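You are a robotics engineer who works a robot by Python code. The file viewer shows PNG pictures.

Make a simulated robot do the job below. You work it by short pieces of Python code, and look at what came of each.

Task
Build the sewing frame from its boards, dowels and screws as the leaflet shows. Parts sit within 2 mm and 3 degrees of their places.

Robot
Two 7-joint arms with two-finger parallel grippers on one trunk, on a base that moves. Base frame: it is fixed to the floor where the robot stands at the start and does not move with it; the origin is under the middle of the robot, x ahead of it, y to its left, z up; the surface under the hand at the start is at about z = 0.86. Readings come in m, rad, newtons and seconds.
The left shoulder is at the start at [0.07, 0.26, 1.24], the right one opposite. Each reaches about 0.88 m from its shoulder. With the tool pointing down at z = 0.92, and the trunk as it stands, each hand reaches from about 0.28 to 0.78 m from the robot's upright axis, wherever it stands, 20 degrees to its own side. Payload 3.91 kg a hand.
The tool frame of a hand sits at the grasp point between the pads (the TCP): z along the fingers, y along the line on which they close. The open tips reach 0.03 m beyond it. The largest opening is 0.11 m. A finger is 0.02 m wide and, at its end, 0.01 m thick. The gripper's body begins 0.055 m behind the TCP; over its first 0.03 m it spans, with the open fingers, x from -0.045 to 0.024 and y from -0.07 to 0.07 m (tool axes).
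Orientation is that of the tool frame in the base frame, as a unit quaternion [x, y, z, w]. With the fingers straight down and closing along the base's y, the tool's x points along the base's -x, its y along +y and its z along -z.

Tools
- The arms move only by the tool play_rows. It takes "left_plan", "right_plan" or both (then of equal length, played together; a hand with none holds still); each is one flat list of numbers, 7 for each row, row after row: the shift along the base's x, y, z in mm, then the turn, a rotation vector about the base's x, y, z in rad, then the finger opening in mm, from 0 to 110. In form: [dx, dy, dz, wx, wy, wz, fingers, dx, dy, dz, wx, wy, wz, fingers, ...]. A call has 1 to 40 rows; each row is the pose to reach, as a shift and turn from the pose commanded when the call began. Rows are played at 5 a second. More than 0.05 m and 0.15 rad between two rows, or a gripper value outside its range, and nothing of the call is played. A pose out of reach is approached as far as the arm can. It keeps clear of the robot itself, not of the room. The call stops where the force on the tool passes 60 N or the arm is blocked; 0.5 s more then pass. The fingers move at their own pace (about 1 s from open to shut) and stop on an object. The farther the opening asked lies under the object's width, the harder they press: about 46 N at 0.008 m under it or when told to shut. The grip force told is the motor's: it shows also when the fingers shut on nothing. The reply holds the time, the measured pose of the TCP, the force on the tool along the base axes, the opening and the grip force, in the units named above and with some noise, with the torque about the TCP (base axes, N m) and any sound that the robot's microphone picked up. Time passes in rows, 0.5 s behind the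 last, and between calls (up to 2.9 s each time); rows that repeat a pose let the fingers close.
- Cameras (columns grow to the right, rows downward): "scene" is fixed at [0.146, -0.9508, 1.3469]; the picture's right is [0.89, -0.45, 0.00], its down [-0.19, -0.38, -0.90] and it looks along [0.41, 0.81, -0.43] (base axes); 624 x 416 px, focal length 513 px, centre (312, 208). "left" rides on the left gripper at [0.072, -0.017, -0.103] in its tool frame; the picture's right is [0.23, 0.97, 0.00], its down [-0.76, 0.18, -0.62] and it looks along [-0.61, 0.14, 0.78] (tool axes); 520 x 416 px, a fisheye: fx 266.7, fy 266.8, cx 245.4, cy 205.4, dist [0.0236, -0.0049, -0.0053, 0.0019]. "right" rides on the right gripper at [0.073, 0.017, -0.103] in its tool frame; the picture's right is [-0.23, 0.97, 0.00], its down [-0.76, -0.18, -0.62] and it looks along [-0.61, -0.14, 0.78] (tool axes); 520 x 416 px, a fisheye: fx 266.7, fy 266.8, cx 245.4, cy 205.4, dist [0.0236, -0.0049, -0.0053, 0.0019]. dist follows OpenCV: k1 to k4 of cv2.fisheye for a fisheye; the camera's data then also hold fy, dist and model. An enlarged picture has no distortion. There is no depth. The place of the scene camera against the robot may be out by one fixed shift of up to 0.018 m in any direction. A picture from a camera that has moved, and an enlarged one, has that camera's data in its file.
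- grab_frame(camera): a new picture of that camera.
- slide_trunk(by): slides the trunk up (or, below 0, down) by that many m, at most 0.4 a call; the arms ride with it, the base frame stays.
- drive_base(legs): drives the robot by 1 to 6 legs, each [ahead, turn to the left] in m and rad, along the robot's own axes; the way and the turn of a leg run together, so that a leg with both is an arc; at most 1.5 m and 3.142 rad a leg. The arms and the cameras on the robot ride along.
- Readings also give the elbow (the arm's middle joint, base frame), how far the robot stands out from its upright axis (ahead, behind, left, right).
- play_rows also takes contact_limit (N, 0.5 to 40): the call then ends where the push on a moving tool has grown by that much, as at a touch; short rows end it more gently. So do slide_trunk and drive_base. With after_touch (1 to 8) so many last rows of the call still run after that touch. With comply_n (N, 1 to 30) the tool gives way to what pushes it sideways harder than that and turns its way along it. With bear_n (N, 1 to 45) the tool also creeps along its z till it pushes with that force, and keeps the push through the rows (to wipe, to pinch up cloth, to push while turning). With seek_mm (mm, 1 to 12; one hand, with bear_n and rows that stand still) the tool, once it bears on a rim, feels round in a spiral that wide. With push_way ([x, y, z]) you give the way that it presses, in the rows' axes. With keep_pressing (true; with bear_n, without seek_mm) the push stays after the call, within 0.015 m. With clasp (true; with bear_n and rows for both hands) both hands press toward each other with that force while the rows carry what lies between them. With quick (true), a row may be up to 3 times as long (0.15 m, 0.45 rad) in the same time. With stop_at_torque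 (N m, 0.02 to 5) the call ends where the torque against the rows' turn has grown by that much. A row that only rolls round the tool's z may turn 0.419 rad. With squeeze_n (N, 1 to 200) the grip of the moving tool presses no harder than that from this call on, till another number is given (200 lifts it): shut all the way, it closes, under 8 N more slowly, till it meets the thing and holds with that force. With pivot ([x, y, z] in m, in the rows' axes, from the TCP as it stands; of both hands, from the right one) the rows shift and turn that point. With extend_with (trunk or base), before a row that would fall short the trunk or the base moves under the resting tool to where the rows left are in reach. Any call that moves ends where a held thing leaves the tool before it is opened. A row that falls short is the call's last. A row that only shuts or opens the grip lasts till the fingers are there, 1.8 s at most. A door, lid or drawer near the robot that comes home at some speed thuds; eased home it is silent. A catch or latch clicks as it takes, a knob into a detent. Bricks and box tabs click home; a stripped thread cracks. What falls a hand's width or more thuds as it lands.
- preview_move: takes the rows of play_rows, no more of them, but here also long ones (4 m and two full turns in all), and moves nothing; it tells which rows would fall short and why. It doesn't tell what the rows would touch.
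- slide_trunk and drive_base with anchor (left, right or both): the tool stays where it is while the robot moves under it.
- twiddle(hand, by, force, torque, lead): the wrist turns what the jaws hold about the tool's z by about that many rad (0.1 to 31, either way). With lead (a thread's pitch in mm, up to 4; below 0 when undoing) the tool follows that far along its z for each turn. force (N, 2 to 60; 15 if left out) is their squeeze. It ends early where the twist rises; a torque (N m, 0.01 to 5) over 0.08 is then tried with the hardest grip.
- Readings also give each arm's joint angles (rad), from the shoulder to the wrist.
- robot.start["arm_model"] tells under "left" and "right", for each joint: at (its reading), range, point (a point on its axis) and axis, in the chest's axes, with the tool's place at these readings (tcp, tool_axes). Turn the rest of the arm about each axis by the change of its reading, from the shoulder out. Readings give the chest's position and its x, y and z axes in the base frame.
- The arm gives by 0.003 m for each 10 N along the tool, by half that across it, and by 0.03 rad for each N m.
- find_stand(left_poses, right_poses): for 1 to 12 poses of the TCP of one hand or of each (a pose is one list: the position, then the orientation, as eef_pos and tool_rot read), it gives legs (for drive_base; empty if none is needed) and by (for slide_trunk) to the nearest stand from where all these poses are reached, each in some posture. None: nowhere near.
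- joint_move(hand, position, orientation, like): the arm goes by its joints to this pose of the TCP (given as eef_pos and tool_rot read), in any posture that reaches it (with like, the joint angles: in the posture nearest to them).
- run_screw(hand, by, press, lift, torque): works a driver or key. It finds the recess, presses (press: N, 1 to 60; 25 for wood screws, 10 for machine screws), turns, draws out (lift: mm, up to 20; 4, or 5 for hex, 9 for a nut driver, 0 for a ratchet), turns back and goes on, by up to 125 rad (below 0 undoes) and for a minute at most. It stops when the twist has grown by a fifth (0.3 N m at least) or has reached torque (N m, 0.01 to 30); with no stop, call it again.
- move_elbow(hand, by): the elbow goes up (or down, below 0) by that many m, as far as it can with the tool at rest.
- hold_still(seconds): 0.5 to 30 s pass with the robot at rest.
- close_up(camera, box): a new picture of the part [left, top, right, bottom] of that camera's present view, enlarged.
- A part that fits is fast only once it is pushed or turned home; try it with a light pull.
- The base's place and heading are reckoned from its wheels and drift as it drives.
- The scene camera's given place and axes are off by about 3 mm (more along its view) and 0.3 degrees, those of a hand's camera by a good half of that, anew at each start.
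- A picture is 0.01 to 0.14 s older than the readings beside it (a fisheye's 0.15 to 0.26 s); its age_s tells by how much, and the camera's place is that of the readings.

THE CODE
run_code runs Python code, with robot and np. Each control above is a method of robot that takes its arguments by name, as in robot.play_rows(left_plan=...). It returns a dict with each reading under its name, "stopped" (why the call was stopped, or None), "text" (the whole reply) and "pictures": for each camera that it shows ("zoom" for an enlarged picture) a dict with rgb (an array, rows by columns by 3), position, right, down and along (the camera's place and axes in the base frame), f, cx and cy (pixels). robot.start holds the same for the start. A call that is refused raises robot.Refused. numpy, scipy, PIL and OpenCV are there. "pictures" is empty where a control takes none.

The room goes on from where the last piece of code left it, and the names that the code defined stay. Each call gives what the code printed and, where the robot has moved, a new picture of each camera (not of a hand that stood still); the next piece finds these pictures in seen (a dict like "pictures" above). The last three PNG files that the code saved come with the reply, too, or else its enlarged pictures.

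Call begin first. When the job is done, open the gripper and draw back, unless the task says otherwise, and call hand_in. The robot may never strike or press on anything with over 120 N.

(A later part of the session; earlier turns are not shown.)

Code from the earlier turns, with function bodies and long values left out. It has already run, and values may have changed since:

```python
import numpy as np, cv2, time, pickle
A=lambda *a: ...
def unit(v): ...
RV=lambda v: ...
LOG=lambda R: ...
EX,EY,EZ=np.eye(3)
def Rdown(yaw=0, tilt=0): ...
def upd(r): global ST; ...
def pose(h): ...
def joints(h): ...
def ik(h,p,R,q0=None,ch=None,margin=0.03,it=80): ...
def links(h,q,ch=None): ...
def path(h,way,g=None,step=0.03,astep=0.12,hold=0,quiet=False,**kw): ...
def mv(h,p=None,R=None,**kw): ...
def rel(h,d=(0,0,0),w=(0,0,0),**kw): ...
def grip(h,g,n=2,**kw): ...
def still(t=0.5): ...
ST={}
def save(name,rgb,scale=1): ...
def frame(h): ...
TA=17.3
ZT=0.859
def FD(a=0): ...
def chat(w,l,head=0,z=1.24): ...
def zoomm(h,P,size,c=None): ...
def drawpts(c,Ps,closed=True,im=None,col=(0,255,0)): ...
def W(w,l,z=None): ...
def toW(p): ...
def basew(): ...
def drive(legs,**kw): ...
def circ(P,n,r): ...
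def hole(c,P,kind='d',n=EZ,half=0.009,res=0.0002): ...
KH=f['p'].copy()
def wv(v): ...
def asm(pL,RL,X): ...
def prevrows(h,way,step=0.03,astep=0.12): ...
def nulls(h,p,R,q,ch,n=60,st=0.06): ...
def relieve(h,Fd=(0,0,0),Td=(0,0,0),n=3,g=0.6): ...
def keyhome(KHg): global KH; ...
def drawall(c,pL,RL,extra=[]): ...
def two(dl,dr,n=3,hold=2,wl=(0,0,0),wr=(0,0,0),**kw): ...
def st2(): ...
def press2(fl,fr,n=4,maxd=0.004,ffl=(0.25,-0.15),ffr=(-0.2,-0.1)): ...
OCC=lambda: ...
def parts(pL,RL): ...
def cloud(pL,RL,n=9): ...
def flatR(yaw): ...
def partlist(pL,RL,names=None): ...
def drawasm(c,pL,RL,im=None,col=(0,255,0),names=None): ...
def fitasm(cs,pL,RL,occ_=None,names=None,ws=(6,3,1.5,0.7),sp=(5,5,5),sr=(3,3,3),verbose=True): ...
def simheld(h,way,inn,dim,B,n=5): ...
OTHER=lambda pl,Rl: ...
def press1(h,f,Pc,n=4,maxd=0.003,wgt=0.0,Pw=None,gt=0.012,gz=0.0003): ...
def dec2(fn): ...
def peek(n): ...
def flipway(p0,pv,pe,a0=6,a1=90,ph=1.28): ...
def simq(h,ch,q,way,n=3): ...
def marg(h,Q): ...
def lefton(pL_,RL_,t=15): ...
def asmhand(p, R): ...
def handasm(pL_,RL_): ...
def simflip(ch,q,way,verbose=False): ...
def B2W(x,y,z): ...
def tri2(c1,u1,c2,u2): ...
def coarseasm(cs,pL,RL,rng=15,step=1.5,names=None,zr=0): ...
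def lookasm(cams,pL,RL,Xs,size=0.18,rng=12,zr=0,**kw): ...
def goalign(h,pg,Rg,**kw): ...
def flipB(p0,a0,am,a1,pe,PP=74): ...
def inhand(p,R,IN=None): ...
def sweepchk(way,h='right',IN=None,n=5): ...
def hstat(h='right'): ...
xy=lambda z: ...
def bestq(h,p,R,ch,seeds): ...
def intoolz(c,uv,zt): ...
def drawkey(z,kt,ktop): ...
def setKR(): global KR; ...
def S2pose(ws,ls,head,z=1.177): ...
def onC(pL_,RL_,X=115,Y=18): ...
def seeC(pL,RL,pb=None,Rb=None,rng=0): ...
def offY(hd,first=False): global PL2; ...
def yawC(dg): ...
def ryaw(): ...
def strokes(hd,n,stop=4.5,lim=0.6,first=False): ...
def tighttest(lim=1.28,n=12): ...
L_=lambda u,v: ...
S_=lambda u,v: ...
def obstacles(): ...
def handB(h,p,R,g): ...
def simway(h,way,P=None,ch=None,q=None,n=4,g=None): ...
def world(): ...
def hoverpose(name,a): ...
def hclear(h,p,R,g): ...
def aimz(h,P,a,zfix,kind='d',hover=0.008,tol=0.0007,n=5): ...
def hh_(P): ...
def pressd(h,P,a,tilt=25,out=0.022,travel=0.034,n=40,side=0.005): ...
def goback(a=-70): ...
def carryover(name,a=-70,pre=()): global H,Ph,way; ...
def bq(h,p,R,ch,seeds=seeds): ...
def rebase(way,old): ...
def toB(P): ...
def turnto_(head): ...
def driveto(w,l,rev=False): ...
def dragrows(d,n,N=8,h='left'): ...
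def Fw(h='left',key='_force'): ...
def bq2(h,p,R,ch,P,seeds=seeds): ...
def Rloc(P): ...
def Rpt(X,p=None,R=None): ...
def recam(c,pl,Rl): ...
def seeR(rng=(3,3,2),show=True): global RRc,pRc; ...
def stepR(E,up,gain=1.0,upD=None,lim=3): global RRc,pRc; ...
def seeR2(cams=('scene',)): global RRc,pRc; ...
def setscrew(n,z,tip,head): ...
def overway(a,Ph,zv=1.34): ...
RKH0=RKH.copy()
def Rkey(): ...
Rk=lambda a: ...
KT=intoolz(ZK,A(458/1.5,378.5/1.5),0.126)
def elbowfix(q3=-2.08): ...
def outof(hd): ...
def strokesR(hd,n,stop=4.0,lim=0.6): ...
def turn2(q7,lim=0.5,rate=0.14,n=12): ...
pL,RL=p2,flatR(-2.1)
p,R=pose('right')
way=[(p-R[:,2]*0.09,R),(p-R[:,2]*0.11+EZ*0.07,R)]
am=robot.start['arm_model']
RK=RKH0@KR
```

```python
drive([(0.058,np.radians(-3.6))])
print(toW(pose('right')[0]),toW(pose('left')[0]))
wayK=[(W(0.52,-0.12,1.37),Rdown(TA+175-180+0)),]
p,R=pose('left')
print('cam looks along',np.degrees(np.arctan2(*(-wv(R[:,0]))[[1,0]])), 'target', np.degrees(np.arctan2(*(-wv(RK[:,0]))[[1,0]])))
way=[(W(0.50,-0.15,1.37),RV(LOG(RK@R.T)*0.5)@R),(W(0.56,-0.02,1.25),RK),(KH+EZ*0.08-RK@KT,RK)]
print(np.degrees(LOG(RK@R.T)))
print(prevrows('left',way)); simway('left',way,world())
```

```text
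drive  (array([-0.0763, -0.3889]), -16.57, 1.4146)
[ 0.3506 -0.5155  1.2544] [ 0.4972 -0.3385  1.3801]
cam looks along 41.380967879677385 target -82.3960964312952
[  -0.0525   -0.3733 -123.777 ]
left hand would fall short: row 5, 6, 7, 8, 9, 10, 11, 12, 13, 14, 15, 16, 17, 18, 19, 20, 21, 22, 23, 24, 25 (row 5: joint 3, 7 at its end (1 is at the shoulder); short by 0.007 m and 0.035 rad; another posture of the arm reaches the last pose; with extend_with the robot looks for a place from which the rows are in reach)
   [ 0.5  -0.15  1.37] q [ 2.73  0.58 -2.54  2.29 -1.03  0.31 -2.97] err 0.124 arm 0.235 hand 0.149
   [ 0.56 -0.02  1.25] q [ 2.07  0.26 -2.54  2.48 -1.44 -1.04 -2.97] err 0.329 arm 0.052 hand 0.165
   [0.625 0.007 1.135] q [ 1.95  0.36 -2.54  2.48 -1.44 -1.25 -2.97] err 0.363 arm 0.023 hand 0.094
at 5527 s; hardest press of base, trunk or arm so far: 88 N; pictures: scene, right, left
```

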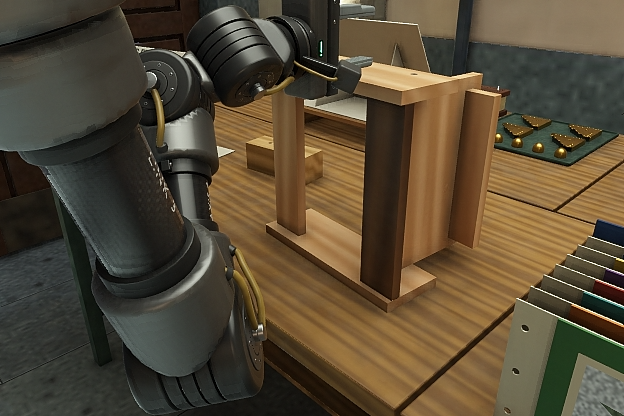

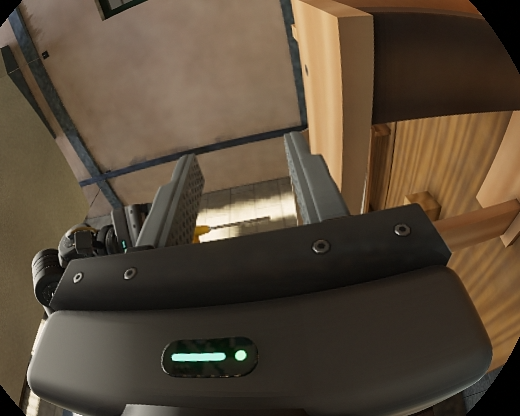

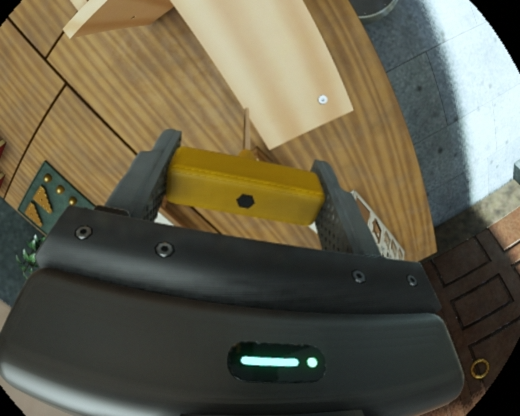

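```python
p,R=pose('left')
way=[(W(0.50,-0.27,1.38),RV(EZ*np.radians(80))@R),(W(0.52,-0.15,1.37),RV(EZ*np.radians(160))@R),(W(0.56,-0.02,1.25),RK),(KH+EZ*0.08-RK@KT,RK)]
print(prevrows('left',way)); q=simway('left',way,world())
```

```text
every row is in reach
   [ 0.5  -0.27  1.38] q [ 2.39  0.53 -2.14  1.75 -1.38  0.65 -1.23] err 0.000 arm 0.269 hand 0.154
   [ 0.52 -0.15  1.37] q [ 2.48  0.73 -2.32  1.71 -1.44  0.62 -0.14] err 0.000 arm 0.267 hand 0.151
   [ 0.56 -0.02  1.25] q [ 2.27  0.99 -2.38  1.52 -1.38  0.38  0.84] err 0.000 arm 0.254 hand 0.167
   [0.625 0.007 1.135] q [ 1.91  0.88 -2.42  1.13 -1.11  0.45  0.69] err 0.000 arm 0.168 hand 0.094
at 5527 s; hardest press of base, trunk or arm so far: 88 N; pictures: scene
```

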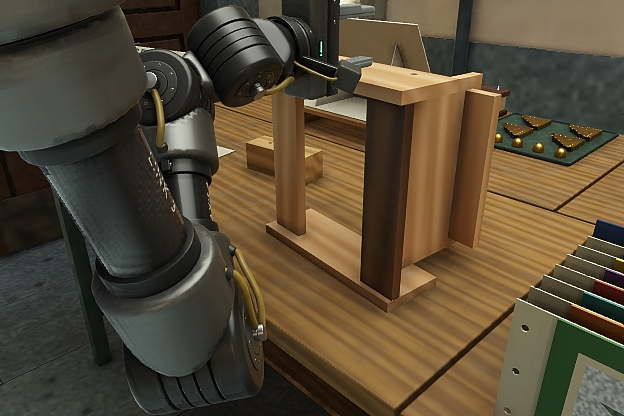

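```python
r=path('left',way); still(0.6)
print(r['stopped'],joints('left'),toW(pose('left')[0]))
z=zoomm('left',KH,0.035)
f=hole(z,KH,'c',half=0.02); print(toW(f['p3']),f['score'],f['r'])
save('kv.png',drawpts(z,circ(f['p'],EZ,f['r'])))
```

```text
None [ 1.864  0.892 -2.321  1.094 -1.183  0.419  0.63 ] [0.6175 0.0125 1.1373]
[0.6231 0.0065 0.9302] 0.9982572793960571 0.005445050673587434
at 5537 s; hardest press of base, trunk or arm so far: 88 N; pictures: scene, right, left, kv.png
```

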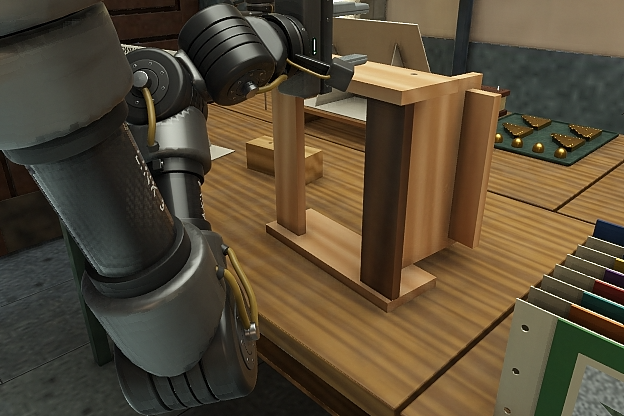

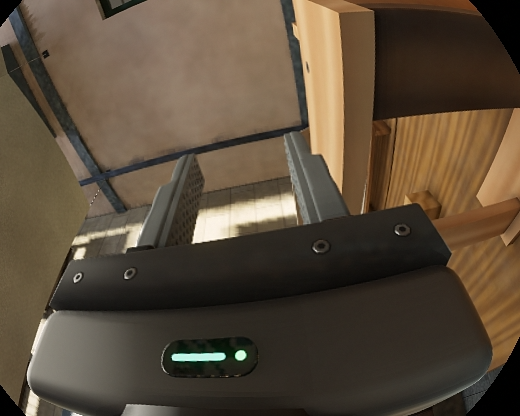

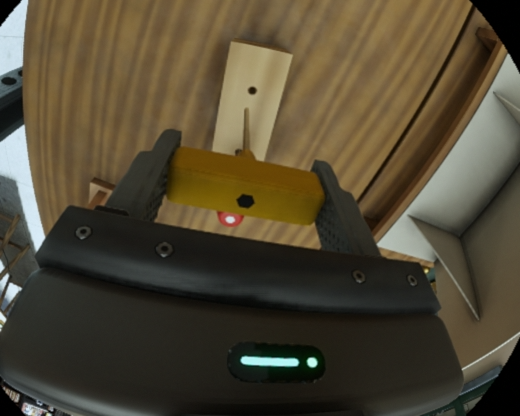

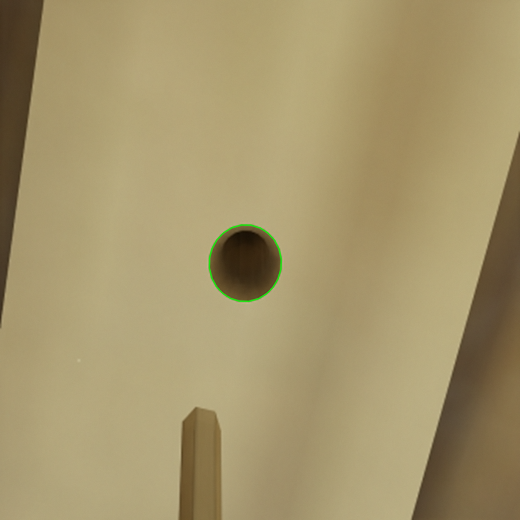

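```python
still(0.6)
print(basew(), toW(pose('right')[0]), toW(pose('left')[0]), toW(A(ST['left_eef_pos'])) if 'left_eef_pos' in ST else None)
st2()
print(np.degrees(LOG(pose('left')[1]@RK.T)))
peek('pose')
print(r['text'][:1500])
```

```text
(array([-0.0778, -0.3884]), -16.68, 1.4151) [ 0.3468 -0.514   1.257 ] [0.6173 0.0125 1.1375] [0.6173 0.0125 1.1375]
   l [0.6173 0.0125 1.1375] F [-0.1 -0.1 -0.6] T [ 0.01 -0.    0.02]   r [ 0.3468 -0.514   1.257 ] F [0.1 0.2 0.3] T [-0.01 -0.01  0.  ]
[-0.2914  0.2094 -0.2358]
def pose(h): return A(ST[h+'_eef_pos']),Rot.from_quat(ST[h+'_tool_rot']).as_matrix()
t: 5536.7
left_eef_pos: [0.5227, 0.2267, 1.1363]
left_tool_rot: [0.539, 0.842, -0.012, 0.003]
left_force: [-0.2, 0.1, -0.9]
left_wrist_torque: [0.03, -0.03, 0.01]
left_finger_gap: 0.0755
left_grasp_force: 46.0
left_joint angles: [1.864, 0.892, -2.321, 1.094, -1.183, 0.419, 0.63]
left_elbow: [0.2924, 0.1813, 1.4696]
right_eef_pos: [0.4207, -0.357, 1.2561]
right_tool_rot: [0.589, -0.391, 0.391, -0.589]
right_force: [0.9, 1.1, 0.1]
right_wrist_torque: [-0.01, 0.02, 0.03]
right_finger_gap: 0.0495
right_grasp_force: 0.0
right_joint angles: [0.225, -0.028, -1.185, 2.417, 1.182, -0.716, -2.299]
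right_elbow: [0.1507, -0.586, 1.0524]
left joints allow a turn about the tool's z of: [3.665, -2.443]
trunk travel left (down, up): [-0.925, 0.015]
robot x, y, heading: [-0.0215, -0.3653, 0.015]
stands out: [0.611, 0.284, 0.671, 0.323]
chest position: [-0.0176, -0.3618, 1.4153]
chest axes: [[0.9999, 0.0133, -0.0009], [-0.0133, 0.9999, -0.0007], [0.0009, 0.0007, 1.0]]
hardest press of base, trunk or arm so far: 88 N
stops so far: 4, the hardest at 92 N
at 5538 s; hardest press of base, trunk or arm so far: 88 N; pictures: scene
```

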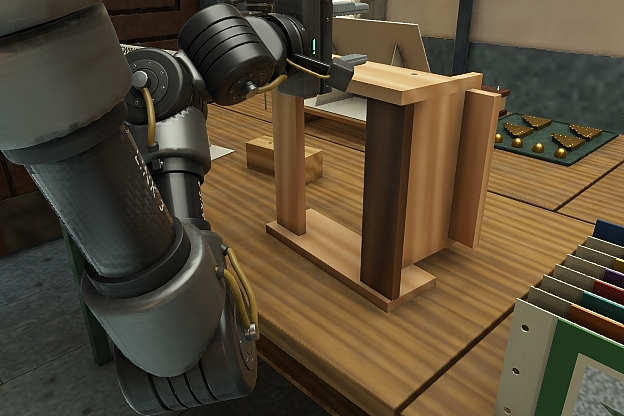

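```python
RKH=RK.copy(); KH=f['p3'].copy()
try:
    keyhome(KH)
finally:
    RKH=RKH0
print(toW(pose('left')[0]),joints('left'))
```

```text
hole-tip [  1.9   3.9 -30.3] 1.0
  hole-tip [ -0.6  -1.3 -14.7] 0.87
  hole-tip [  0.2  -0.1 -13.8] 0.89
  down to 0.99 True [0.75, 0.07, 0.37]
[0.6223 0.0099 1.09  ] [ 1.653  0.895 -2.086  0.981 -1.213  0.309  0.555]
at 5553 s; hardest press of base, trunk or arm so far: 88 N; pictures: scene, left, kv.png
```

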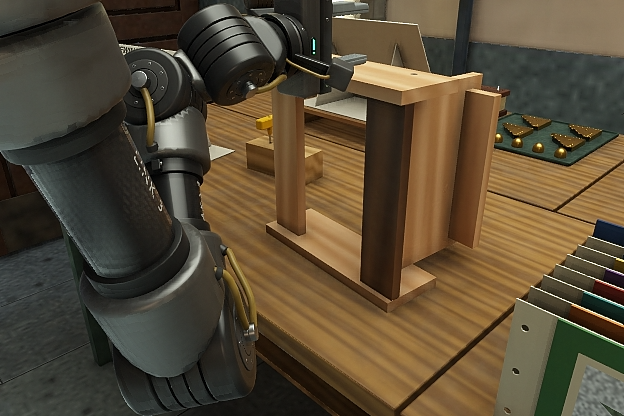

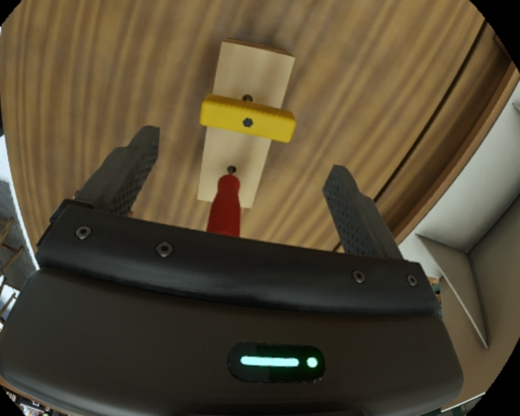

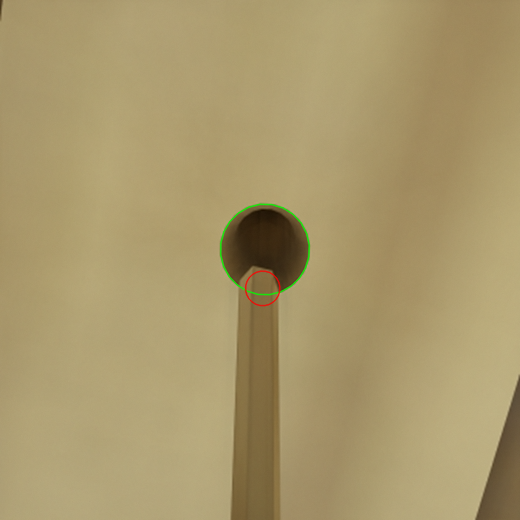

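```python
rel('left',(0,0,0.12))
import os,glob
print(os.getcwd(), sorted(os.listdir('.'))[:100])
peek('ctool'); peek('lookasm'); peek('fitasm'); peek('drawasm'); peek('zoom')
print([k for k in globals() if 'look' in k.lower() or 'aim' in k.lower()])
```

```text
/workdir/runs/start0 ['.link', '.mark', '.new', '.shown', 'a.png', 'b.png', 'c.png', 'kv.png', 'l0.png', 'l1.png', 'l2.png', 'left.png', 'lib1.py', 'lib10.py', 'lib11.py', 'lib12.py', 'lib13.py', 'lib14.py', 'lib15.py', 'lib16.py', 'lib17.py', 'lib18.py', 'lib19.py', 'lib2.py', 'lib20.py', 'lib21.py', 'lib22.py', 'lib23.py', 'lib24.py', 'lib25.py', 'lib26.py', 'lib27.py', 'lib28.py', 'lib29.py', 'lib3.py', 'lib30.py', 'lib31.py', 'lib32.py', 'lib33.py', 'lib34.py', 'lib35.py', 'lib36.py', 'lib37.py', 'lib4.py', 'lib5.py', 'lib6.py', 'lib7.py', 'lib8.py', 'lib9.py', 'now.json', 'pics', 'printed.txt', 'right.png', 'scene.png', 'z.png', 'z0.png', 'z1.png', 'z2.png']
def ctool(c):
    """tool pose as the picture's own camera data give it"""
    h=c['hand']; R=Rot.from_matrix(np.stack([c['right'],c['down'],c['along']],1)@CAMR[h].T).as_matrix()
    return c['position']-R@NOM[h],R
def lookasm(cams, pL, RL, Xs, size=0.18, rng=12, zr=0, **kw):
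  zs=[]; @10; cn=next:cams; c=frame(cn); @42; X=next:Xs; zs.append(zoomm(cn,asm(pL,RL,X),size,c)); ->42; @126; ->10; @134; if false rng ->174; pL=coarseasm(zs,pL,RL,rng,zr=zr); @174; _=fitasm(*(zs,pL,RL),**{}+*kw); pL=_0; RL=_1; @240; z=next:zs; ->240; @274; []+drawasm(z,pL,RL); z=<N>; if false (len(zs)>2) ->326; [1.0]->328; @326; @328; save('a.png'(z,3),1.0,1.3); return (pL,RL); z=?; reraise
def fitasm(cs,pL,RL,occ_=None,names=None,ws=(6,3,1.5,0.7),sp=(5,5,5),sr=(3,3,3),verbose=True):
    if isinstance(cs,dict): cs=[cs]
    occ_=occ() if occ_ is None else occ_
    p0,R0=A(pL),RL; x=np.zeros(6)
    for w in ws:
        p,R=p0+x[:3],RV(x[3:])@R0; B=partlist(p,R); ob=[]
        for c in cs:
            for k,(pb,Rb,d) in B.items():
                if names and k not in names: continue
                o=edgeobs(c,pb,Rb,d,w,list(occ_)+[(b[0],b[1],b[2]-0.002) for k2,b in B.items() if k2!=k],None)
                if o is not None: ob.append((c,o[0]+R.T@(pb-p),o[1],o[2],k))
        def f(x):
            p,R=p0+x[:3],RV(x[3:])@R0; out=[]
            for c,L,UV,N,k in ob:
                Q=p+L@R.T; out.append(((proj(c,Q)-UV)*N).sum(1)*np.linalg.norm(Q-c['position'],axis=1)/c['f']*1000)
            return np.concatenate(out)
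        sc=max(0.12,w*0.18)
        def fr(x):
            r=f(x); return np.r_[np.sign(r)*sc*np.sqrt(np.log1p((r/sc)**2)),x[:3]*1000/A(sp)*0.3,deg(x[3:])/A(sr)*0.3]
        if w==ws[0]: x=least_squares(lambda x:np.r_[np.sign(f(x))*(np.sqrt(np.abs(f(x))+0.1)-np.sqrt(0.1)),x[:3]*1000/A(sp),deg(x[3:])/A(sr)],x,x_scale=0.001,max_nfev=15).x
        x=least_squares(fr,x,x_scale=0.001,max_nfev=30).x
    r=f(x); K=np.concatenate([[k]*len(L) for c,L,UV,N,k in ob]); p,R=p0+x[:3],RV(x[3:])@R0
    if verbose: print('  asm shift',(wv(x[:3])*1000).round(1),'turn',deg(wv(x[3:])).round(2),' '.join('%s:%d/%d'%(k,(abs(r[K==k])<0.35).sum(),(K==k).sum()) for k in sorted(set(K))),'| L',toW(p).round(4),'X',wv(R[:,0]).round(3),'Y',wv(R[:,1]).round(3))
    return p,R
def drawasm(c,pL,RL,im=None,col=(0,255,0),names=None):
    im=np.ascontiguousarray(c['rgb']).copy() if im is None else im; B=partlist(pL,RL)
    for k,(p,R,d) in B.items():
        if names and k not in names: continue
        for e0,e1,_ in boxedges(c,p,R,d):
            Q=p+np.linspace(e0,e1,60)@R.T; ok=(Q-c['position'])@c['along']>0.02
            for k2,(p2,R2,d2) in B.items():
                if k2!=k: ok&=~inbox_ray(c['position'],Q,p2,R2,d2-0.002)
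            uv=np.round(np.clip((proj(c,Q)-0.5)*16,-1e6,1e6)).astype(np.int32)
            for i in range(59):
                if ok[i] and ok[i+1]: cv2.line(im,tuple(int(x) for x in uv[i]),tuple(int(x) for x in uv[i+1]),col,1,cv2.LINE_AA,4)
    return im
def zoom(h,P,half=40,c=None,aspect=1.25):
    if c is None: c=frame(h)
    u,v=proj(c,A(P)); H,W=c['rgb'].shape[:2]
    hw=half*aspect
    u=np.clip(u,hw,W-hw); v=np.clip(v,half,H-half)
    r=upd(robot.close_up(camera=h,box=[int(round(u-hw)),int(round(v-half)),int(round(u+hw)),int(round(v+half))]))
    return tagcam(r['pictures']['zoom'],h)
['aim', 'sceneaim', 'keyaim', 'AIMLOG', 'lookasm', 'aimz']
at 5555 s; hardest press of base, trunk or arm so far: 88 N; pictures: scene, left
```

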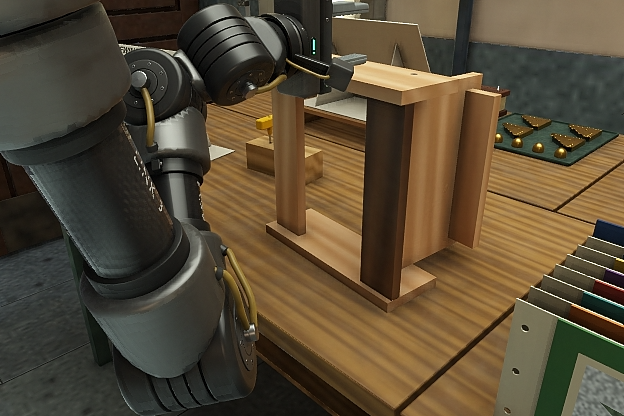

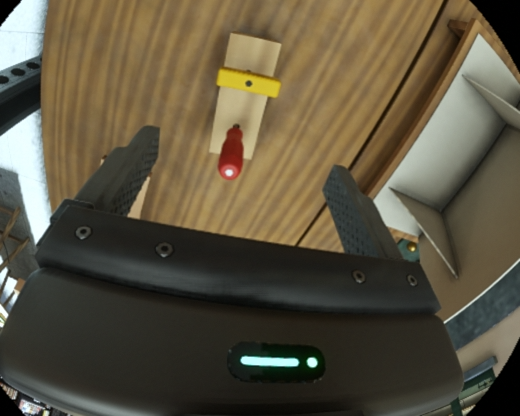

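```python
rad=np.radians
RG=np.stack([A([0,0,1.]),A([1.,0,0]),A([0,1.,0])],1)   # tool axes in assembly axes
def lying(w0,lp,head=0,th=0,dz=0):
    # pose (pL,RL) of the frame whose pivot corner (X0,Y0,Z0) is at (w0,lp), tumbled by th degrees
    Y=FD(head); R0=np.stack([EZ,Y,np.cross(EZ,Y)],1); R=RV(Y*rad(th))@R0
    return W(w0,lp,ZT+dz)+R@A([0.009,0.0565,0.165]),R
def gpose(pr,Zg,Y=19): return asm(pr[0],pr[1],(327,Y,Zg)),pr[1]@RG
print(wv(lying(0.35,-0.26,0,90)[1][:,2]),wv(lying(0.35,-0.26,0,90)[1][:,0]),wv(lying(0.35,-0.26,0,0)[1][:,2]))
poses=[gpose(lying(0.39,-0.585,-2),117,-60),gpose(lying(0.39,-0.585,-2),117),gpose(lying(0.35,-0.26),117)]+[gpose(lying(0.35,-0.26,0,t),228) for t in(0,30,60,90)]+[gpose(lying(0.35,-0.26,0,90),228,-60)]
for p,R in poses: print(toW(p).round(3),end=' ')
print()
res=[]
for w in(-0.32,-0.25,-0.18):
  for l in(-0.22,-0.14,-0.06):
    for z in(1.41,1.3):
        ch=chat(w,l,0,z); q=A([0.4,0.3,-0.9,1.8,0.9,-0.3,1.0]); ms=[]
        for p,R in poses:
            q,e=ik('right',p,R,q,ch)
            if e>0.001: ms.append(-1); continue
            N=nulls('right',p,R,q,ch,8,0.15); m=[marg('right',x) for x in N]; q=N[int(np.argmax(m))]; ms.append(max(m))
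        print(w,l,z,np.round(ms,2))
```

```text
[0. 0. 1.] [-0. -1.  0.] [0. 1. 0.]
[ 0.334 -0.466  1.186] [ 0.413 -0.469  1.186] [ 0.369 -0.143  1.186] [ 0.369 -0.032  1.186] [ 0.369 -0.226  1.256] [ 0.369 -0.429  1.22 ] [ 0.369 -0.587  1.087] [ 0.29  -0.587  1.087] 
-0.32 -0.22 1.41 [ 0.64  0.8   0.15 -1.    0.22  0.38  0.11  0.03]
-0.32 -0.22 1.3 [ 0.48  0.76  0.21 -0.05  0.25  0.39  0.03 -1.  ]
-0.32 -0.14 1.41 [0.66 0.84 0.3  0.08 0.38 0.32 0.2  0.11]
-0.32 -0.14 1.3 [ 0.48  0.76  0.25  0.12  0.35  0.28  0.11 -1.  ]
-0.32 -0.06 1.41 [0.7  0.83 0.45 0.25 0.63 0.27 0.37 0.13]
-0.32 -0.06 1.3 [ 0.54  0.82  0.4   0.21  0.6   0.2   0.24 -1.  ]
-0.25 -0.22 1.41 [ 0.41  0.67  0.08 -1.   -1.    0.31  0.03 -1.  ]
-0.25 -0.22 1.3 [ 0.22  0.51  0.   -0.04 -1.    0.33 -1.   -1.  ]
-0.25 -0.14 1.41 [ 0.43  0.69  0.23  0.03  0.31  0.29  0.12 -1.  ]
-0.25 -0.14 1.3 [ 0.24  0.51  0.13 -0.05  0.13  0.18 -1.   -1.  ]
-0.25 -0.06 1.41 [ 0.51  0.7   0.39  0.18  0.44  0.18  0.15 -1.  ]
-0.25 -0.06 1.3 [ 0.32  0.47  0.24  0.08  0.28 -1.   -1.   -1.  ]
-0.18 -0.22 1.41 [ 0.2   0.44  0.03 -1.    0.09  0.24 -1.   -1.  ]
-0.18 -0.22 1.3 [-1.    0.25 -1.   -1.   -1.    0.07 -1.   -1.  ]
-0.18 -0.14 1.41 [ 0.22  0.46  0.18 -0.02  0.23  0.23 -1.   -1.  ]
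-0.18 -0.14 1.3 [-1.    0.27  0.02 -1.   -1.    0.07 -1.   -1.  ]
-0.18 -0.06 1.41 [ 0.31  0.54  0.33  0.12  0.2  -1.   -1.   -1.  ]
-0.18 -0.06 1.3 [ 0.11  0.35  0.1  -0.02 -1.    0.01  0.05 -1.  ]
at 5555 s; hardest press of base, trunk or arm so far: 88 N; pictures: none, as the robot has not moved
```

```python
print(toW(A([0,0,0.])),TA)
for w in(-0.44,-0.38,-0.34):
  for l in(-0.10,-0.04,0.03):
    for z in(1.41,):
        ch=chat(w,l,0,z); q=A([0.4,0.3,-0.9,1.8,0.9,-0.3,1.0]); ms=[];qs=[]
        for p,R in poses:
            q,e=ik('right',p,R,q,ch)
            if e>0.001: ms.append(-1); continue
            N=nulls('right',p,R,q,ch,8,0.15); m=[marg('right',x) for x in N]; q=N[int(np.argmax(m))]; ms.append(max(m)); qs.append(q)
        print(w,l,z,np.round(ms,2))
        if w==-0.38 and l==-0.04: print(np.round(qs,2))
```

```text
[ 0.0528 -0.0466  0.    ] 17.542737860019844
-0.44 -0.1 1.41 [ 0.78  0.64  0.34 -0.    0.43  0.36  0.1   0.34]
-0.44 -0.04 1.41 [ 0.83  0.54  0.48  0.21  0.47  0.38 -1.   -1.  ]
-0.44 0.03 1.41 [ 0.84  0.31  0.59  0.39  0.53  0.47 -1.   -0.01]
-0.38 -0.1 1.41 [0.84 0.78 0.43 0.16 0.52 0.33 0.37 0.25]
-0.38 -0.04 1.41 [0.83 0.79 0.56 0.31 0.56 0.33 0.33 0.33]
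[[ 0.4   0.57 -0.23  1.58  0.03 -0.36  2.17]
 [ 0.63  0.49 -0.29  1.22 -0.   -0.22  2.13]
 [ 0.95  0.26 -1.42  1.35  0.87 -0.78  2.27]
 [ 1.15  0.01 -1.81  1.1   0.86 -1.02  2.61]
 [ 0.71  0.29 -0.74  1.61  0.52 -0.71  2.44]
 [ 0.55  0.07  0.41  1.52 -0.44 -0.5   2.67]
 [ 0.73  0.29  0.94  0.64 -0.81 -0.16  2.67]
 [ 0.72  0.1   1.46  1.04 -1.14 -0.59  2.62]]
-0.38 0.03 1.41 [ 0.85  0.77  0.7   0.48  0.58  0.38 -1.   -1.  ]
-0.34 -0.1 1.41 [0.73 0.81 0.41 0.18 0.56 0.29 0.31 0.19]
-0.34 -0.04 1.41 [0.79 0.82 0.53 0.33 0.61 0.3  0.45 0.2 ]
-0.34 0.03 1.41 [0.83 0.84 0.67 0.44 0.61 0.33 0.17 0.28]
at 5555 s; hardest press of base, trunk or arm so far: 88 N; pictures: none, as the robot has not moved
```

```python
RG=np.stack([A([0,0,-1.]),A([-1.,0,0]),A([0,1.,0])],1)
poses=[gpose(lying(0.39,-0.585,-2),117,-60),gpose(lying(0.39,-0.585,-2),117),gpose(lying(0.35,-0.26),117)]+[gpose(lying(0.35,-0.26,0,t),228) for t in(0,30,60,90)]+[gpose(lying(0.35,-0.26,0,90),228,-60)]
for w in(-0.40,-0.35,-0.30):
  for l in(-0.06,0.0,0.06):
    for z in(1.41,):
        ch=chat(w,l,0,z); q=A([0.4,0.3,-0.9,1.8,0.9,-0.3,-1.5]); ms=[];qs=[]
        for p,R in poses:
            q,e=ik('right',p,R,q,ch)
            if e>0.001: ms.append(-1); continue
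            N=nulls('right',p,R,q,ch,8,0.15); m=[marg('right',x) for x in N]; q=N[int(np.argmax(m))]; ms.append(max(m)); qs.append(q)
        print(w,l,z,np.round(ms,2))
        if w==-0.35 and l==0: print(np.round(qs,2))
```

```text
-0.4 -0.06 1.41 [1.01 0.84 0.52 0.25 0.77 1.06 0.49 0.92]
-0.4 0.0 1.41 [1.09 0.73 0.64 0.4  0.89 1.09 0.12 0.73]
-0.4 0.06 1.41 [ 1.01  0.56  0.77  0.54  0.96  0.98 -1.    0.23]
-0.35 -0.06 1.41 [0.83 1.08 0.49 0.28 0.69 0.86 0.78 1.1 ]
-0.35 0.0 1.41 [0.91 1.   0.62 0.41 0.77 0.93 0.58 0.94]
[[ 0.78  1.05 -1.25  1.6   0.56 -0.42 -0.41]
 [ 0.62  0.72 -0.55  1.3   0.12 -0.21 -0.73]
 [ 0.75  0.32 -1.15  1.55  0.84 -0.69 -1.12]
 [ 1.21  0.12 -1.97  1.31  1.06 -1.14 -0.59]
 [ 0.91  0.6  -1.2   1.75  0.68 -0.85 -0.36]
 [ 1.01  1.   -1.42  1.58  0.5  -0.48  0.71]
 [ 0.54  0.74 -0.46  0.88  0.07  0.3   0.87]
 [ 0.19  0.79 -0.16  1.24  0.02  0.19  0.81]]
-0.35 0.06 1.41 [1.02 0.86 0.73 0.51 0.76 1.03 0.21 0.72]
-0.3 -0.06 1.41 [0.66 0.93 0.43 0.23 0.59 0.68 1.   0.96]
-0.3 0.0 1.41 [0.74 1.02 0.57 0.33 0.58 0.75 0.81 1.11]
-0.3 0.06 1.41 [0.86 1.09 0.7  0.45 0.58 0.85 0.56 0.91]
at 5555 s; hardest press of base, trunk or arm so far: 88 N; pictures: none, as the robot has not moved
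```

```python
p,R=pose('left')
way=[(W(0.55,0.0,1.27),R)]
print(prevrows('left',way)); simway('left',way,world())
path('left',way)
drive([(-0.17,0)])
p,R=pose('left')
way=[(W(0.27,-0.08,1.22),R)]
print(prevrows('left',way)); simway('left',way,world())
```

```text
every row is in reach
   [0.55 0.   1.27] q [ 2.32  1.01 -2.39  1.49 -1.44  0.4   0.78] err 0.000 arm 0.234 hand 0.164
drive  (array([-0.2351, -0.3386]), -16.45, 1.4142)
every row is in reach
   [ 0.27 -0.08  1.22] q [ 2.23  1.02 -2.22  2.19 -1.31  0.23  1.53] err 0.000 arm 0.219 hand 0.167
at 5558 s; hardest press of base, trunk or arm so far: 88 N; pictures: scene, right, left
```

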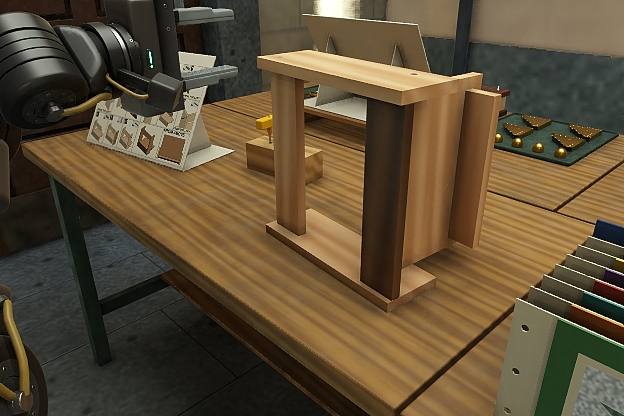

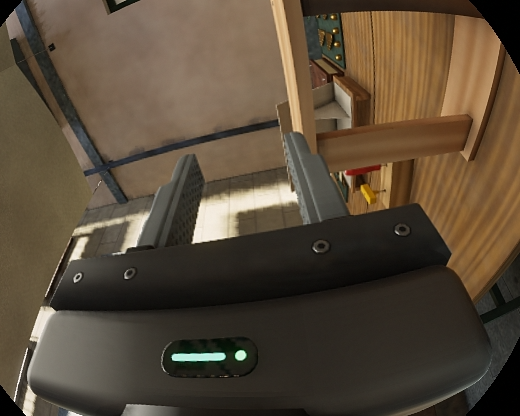

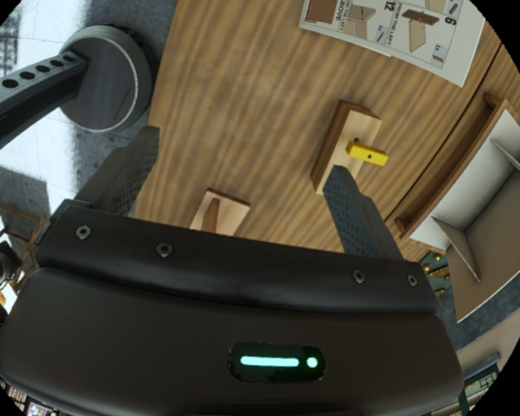

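```python
way=[(W(0.21,-0.06,1.24),R)]
t=prevrows('left',way); print(t); simway('left',way,world())
assert t.startswith('every')
path('left',way)
still(0.5)
(w0,l0),h0,_=basew()
d=A([-0.33-w0,0.0-l0]); hrev=np.degrees(np.arctan2(-d[1],-d[0])); print(hrev,np.linalg.norm(d))
turnto_(hrev)
print(toW(pose('left')[0]),toW(pose('right')[0]),toW(A(ST['right_elbow'])))
```

```text
every row is in reach
   [ 0.21 -0.06  1.24] q [ 2.4   1.12 -2.27  2.42 -1.35  0.29  1.65] err 0.000 arm 0.274 hand 0.217
-74.3433186693517 0.3516475081669142
drive  (array([-0.2372, -0.3363]), -74.55, 1.4147)
[ 0.2354 -0.5682  1.2389] [-0.1213 -0.7609  1.2576] [-0.404  -0.5561  1.0486]
at 5564 s; hardest press of base, trunk or arm so far: 88 N; pictures: scene, right, left
```

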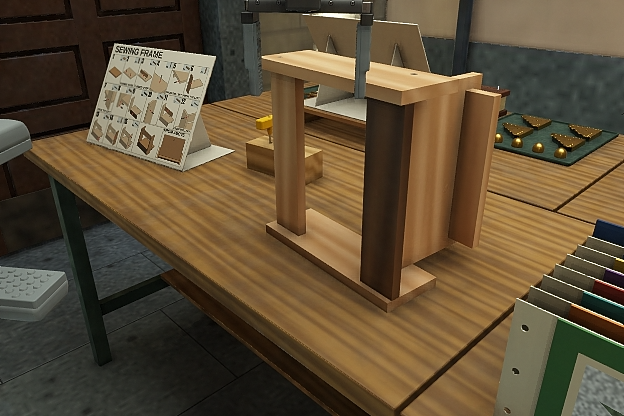

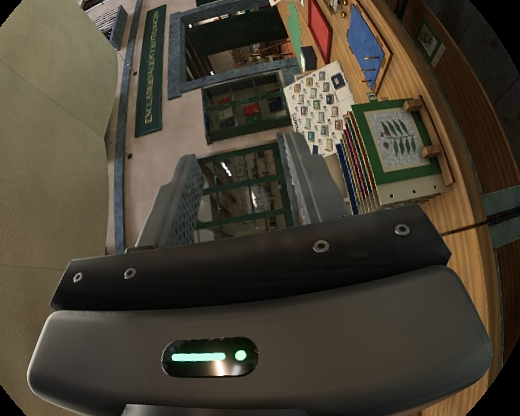

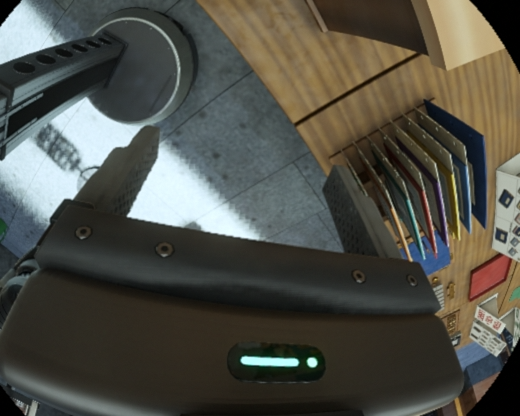

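```python
drive([(-0.35,0)])
turnto_(0); still(0.8)
print(basew(),toW(pose('left')[0]),toW(pose('right')[0]))
Pc=W(0.49,0.363,0.99)
z=zoomm('scene',Pc,0.16); save('z.png',z['rgb'],1.5)
```

```text
drive  (array([-0.3292, -0.0022]), -74.61, 1.4142)
drive  (array([-0.3304, -0.0003]), 1.36, 1.4146)
(array([-0.3304, -0.0003]), 1.25, 1.4146) [0.0104 0.3963 1.2391] [0.1123 0.0062 1.2568]
at 5571 s; hardest press of base, trunk or arm so far: 88 N; pictures: scene, right, left, z.png
```

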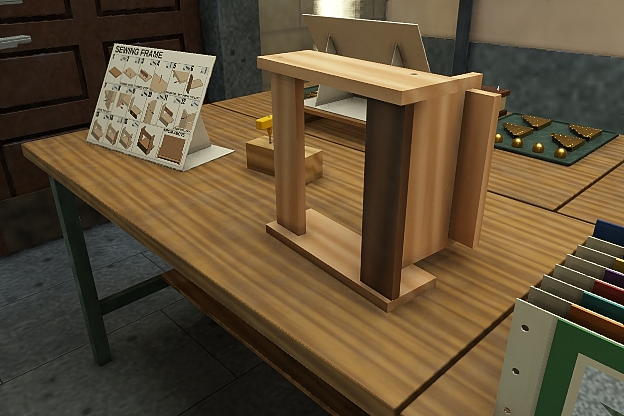

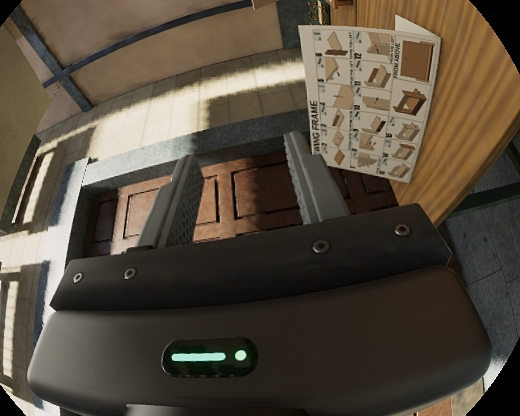

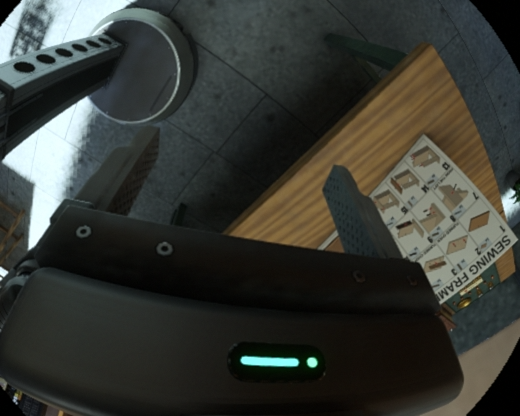

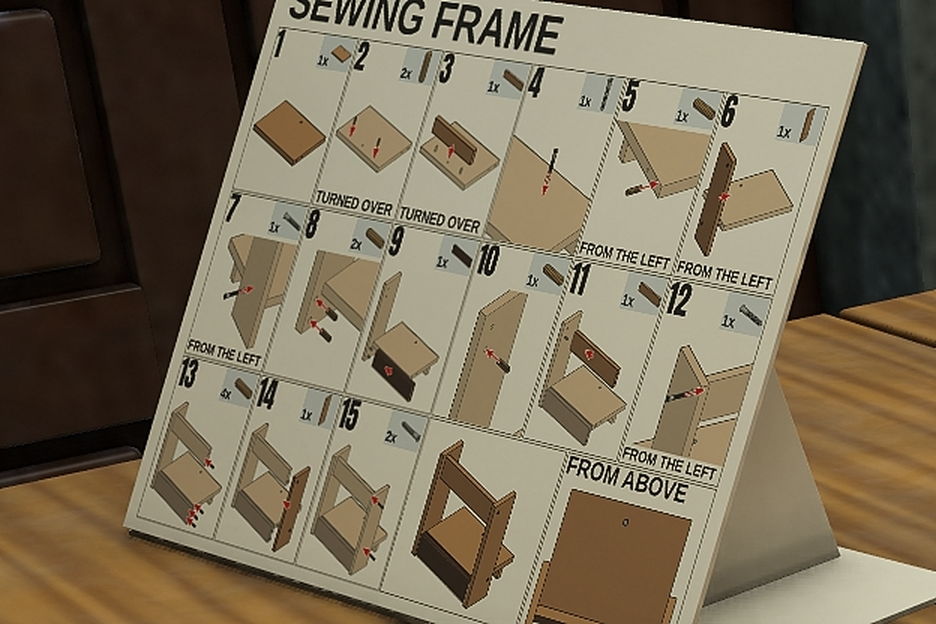

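```python
c=frame('right')
r=upd(robot.close_up(camera='right',box=[365,30,445,150])); im=r['pictures']['zoom']['rgb']
save('l0.png',np.ascontiguousarray(np.rot90(im,-1)),2)
print(toW(pL),wv(RL[:,1]))
zs=[zoomm('scene',asm(pL,RL,X),0.18) for X in[(168,80,160)]]
p2,R2=lookasm(['scene'],pL,RL,[(250,80,120),(80,80,160)],0.18,12,2)
```

```text
[ 0.4483 -0.4205  0.8692] [ 0.9993 -0.0366  0.    ]
  coarse [-12.3  -4.   -2. ]
  asm shift [ 3.3  3.8 -2. ] turn [ 0.72 -0.53 -1.06] C:205/492 D:222/467 F:278/546 L:136/399 P:47/104 R:257/384 | L [ 0.4393 -0.4206  0.8652] X [-0.009 -0.012  1.   ] Y [ 0.998 -0.055  0.009]
at 5571 s; hardest press of base, trunk or arm so far: 88 N; pictures: l0.png, a.png
```

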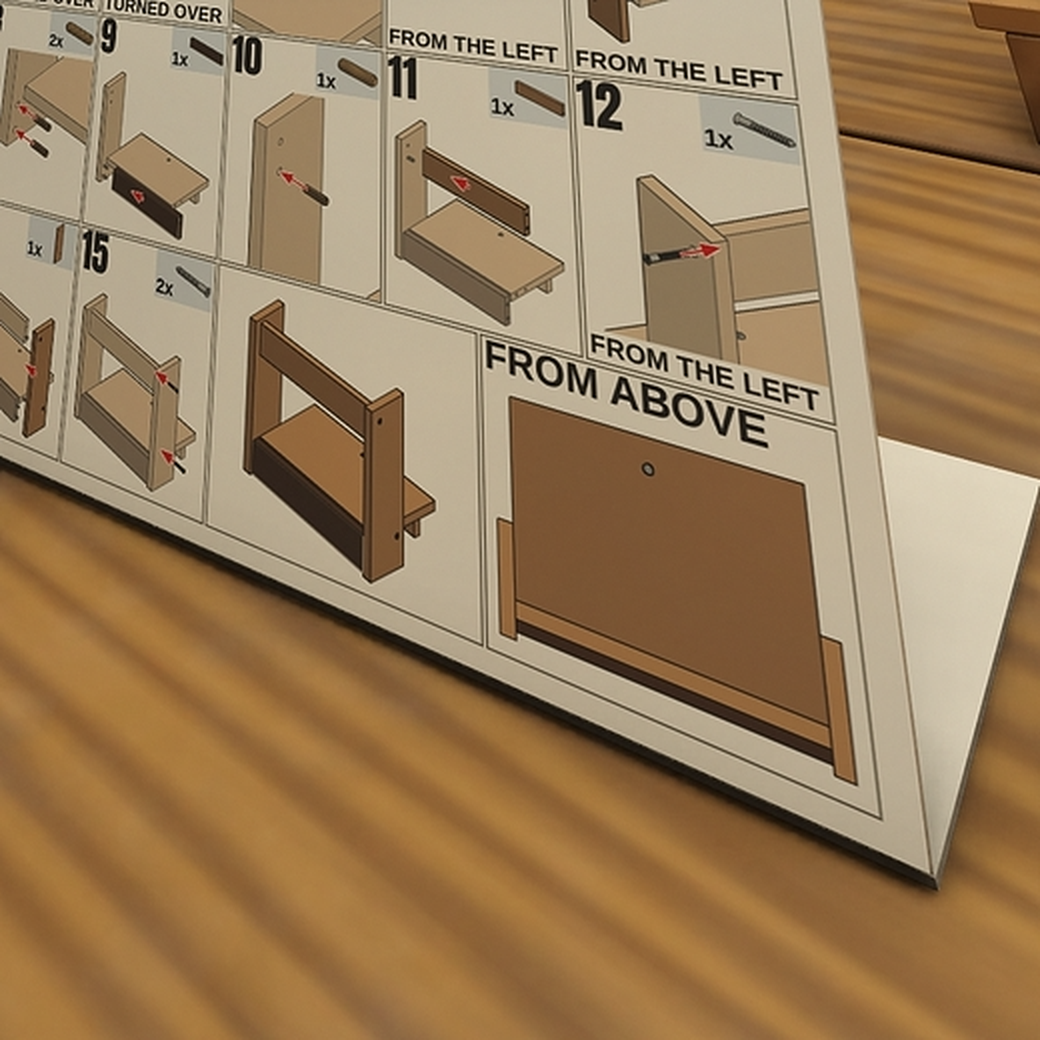

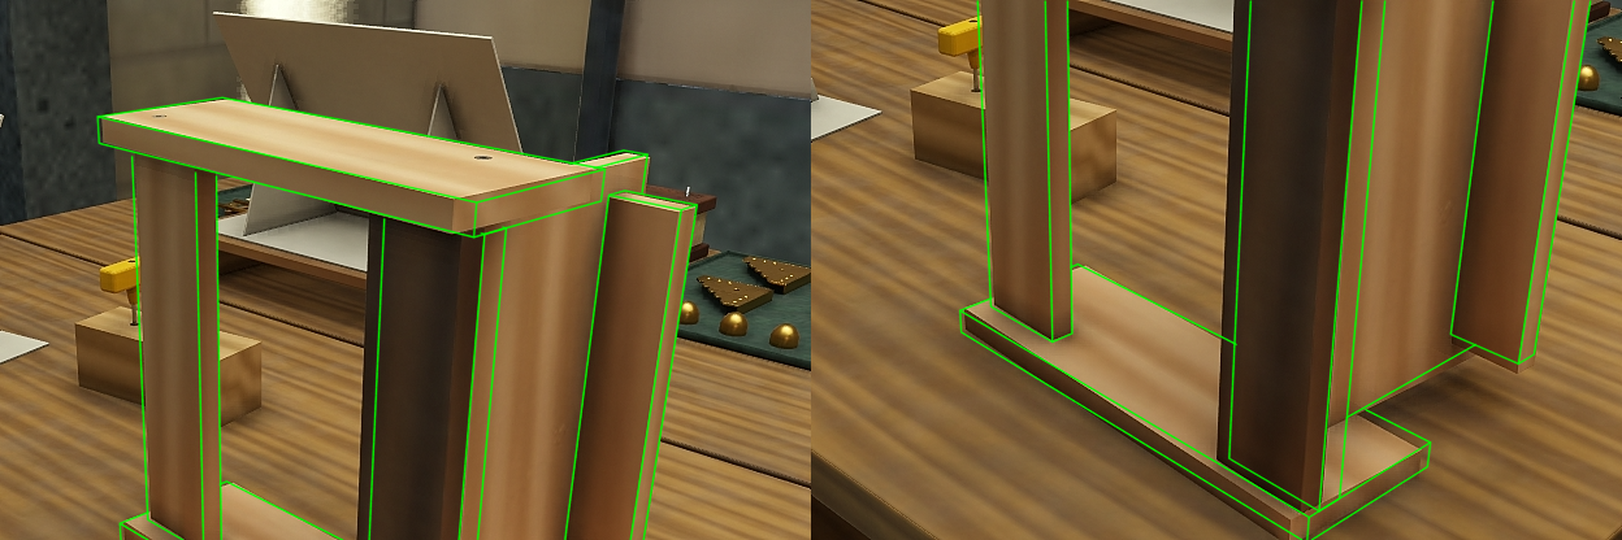

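```python
pg,Rg=gpose((pL,RL),150,-130)
way=[(W(0.22,-0.2,1.22),Rg),(pg,Rg)]
t=prevrows('right',way); print(t); simway('right',way,world())
assert t.startswith('every')
path('right',way); still(0.7)
print(joints('right'))
p2,R2=lookasm(['right'],pL,RL,[(280,40,100),(100,40,60),(170,40,285)],0.13,24,4)
```

```text
every row is in reach
   [ 0.22 -0.2   1.22] q [ 0.33  0.36 -0.93  2.27  1.22 -0.69 -1.9 ] err 0.000 arm 0.269 hand 0.154
   [ 0.261 -0.429  1.187] q [ 0.34  1.12 -0.94  1.98  0.75 -0.52 -0.72] err 0.000 arm 0.216 hand 0.101
[ 0.258  1.079 -0.801  1.99   0.693 -0.511 -0.747]
  coarse [10.5 -6.5  0.5]
  asm shift [-0.9 -0.1 -0.1] turn [ 0.02 -0.11 -0.75] C:365/643 D:228/338 L:64/265 P:158/435 R:216/299 | L [ 0.4579 -0.4271  0.8695] X [-0.002 -0.     1.   ] Y [ 0.999 -0.05   0.002]
at 5576 s; hardest press of base, trunk or arm so far: 88 N; pictures: scene, right, a.png
```

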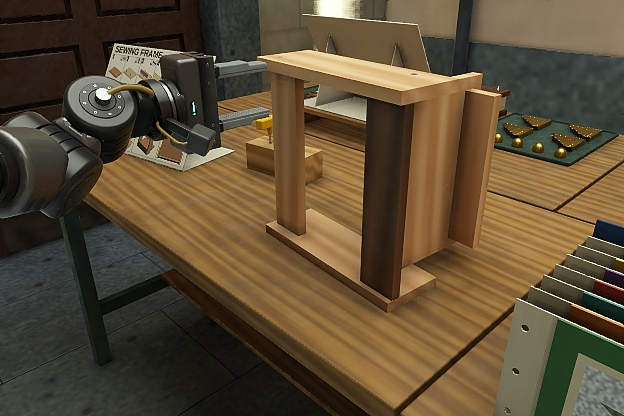

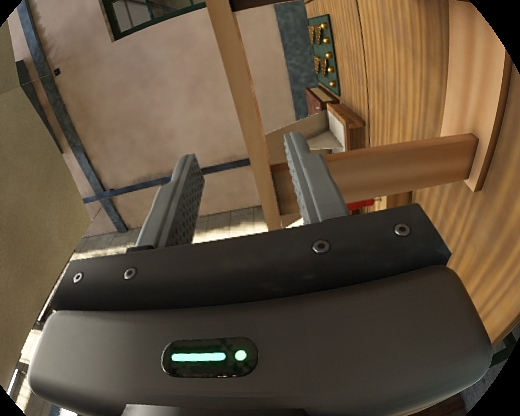

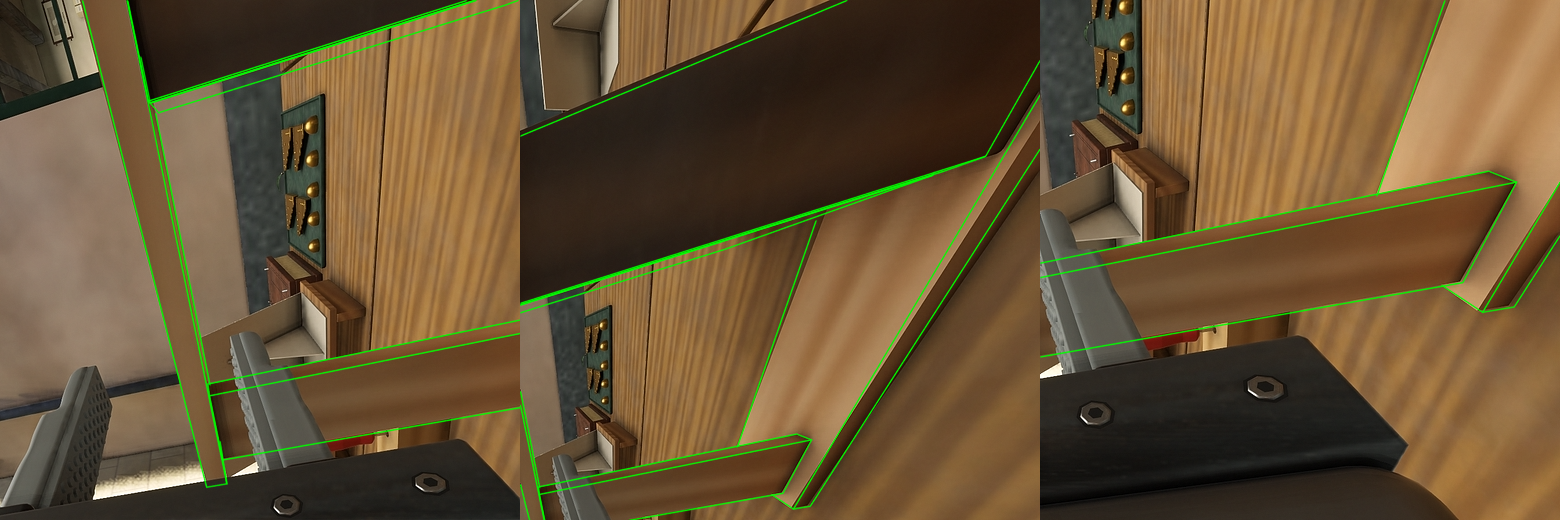

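```python
def flatten(p,R):
    Y=unit(R[:,1]*A([1,1,0])); R0=np.stack([EZ,Y,np.cross(EZ,Y)],1); return p,R0
pL,RL=flatten(p2,R2)
pg,Rg=gpose((pL,RL),117,-50); pg2,_=gpose((pL,RL),117,19)
way=[(pg,Rg),(pg2,Rg)]
t=prevrows('right',way); print(t); simway('right',way,world())
mv('right',pg,Rg,hold=1); still(0.6)
p3,R3=lookasm(['right'],pL,RL,[(290,30,110),(100,40,60),(170,40,285)],0.10,0,0)
```

```text
every row is in reach
   [ 0.349 -0.47   1.188] q [ 0.47  1.   -0.79  1.65  0.43 -0.39 -0.57] err 0.000 arm 0.135 hand 0.025
   [ 0.418 -0.473  1.188] q [ 0.65  0.86 -0.8   1.38  0.3  -0.28 -0.56] err 0.000 arm 0.067 hand 0.015
  asm shift [-2.9 -1.8  1.2] turn [-0.03  0.04 -2.02] D:155/167 L:78/106 P:8/8 R:130/155 | L [ 0.4551 -0.4288  0.8707] X [0.001 0.001 1.   ] Y [ 0.996 -0.085 -0.001]
at 5578 s; hardest press of base, trunk or arm so far: 88 N; pictures: scene, right, a.png
```

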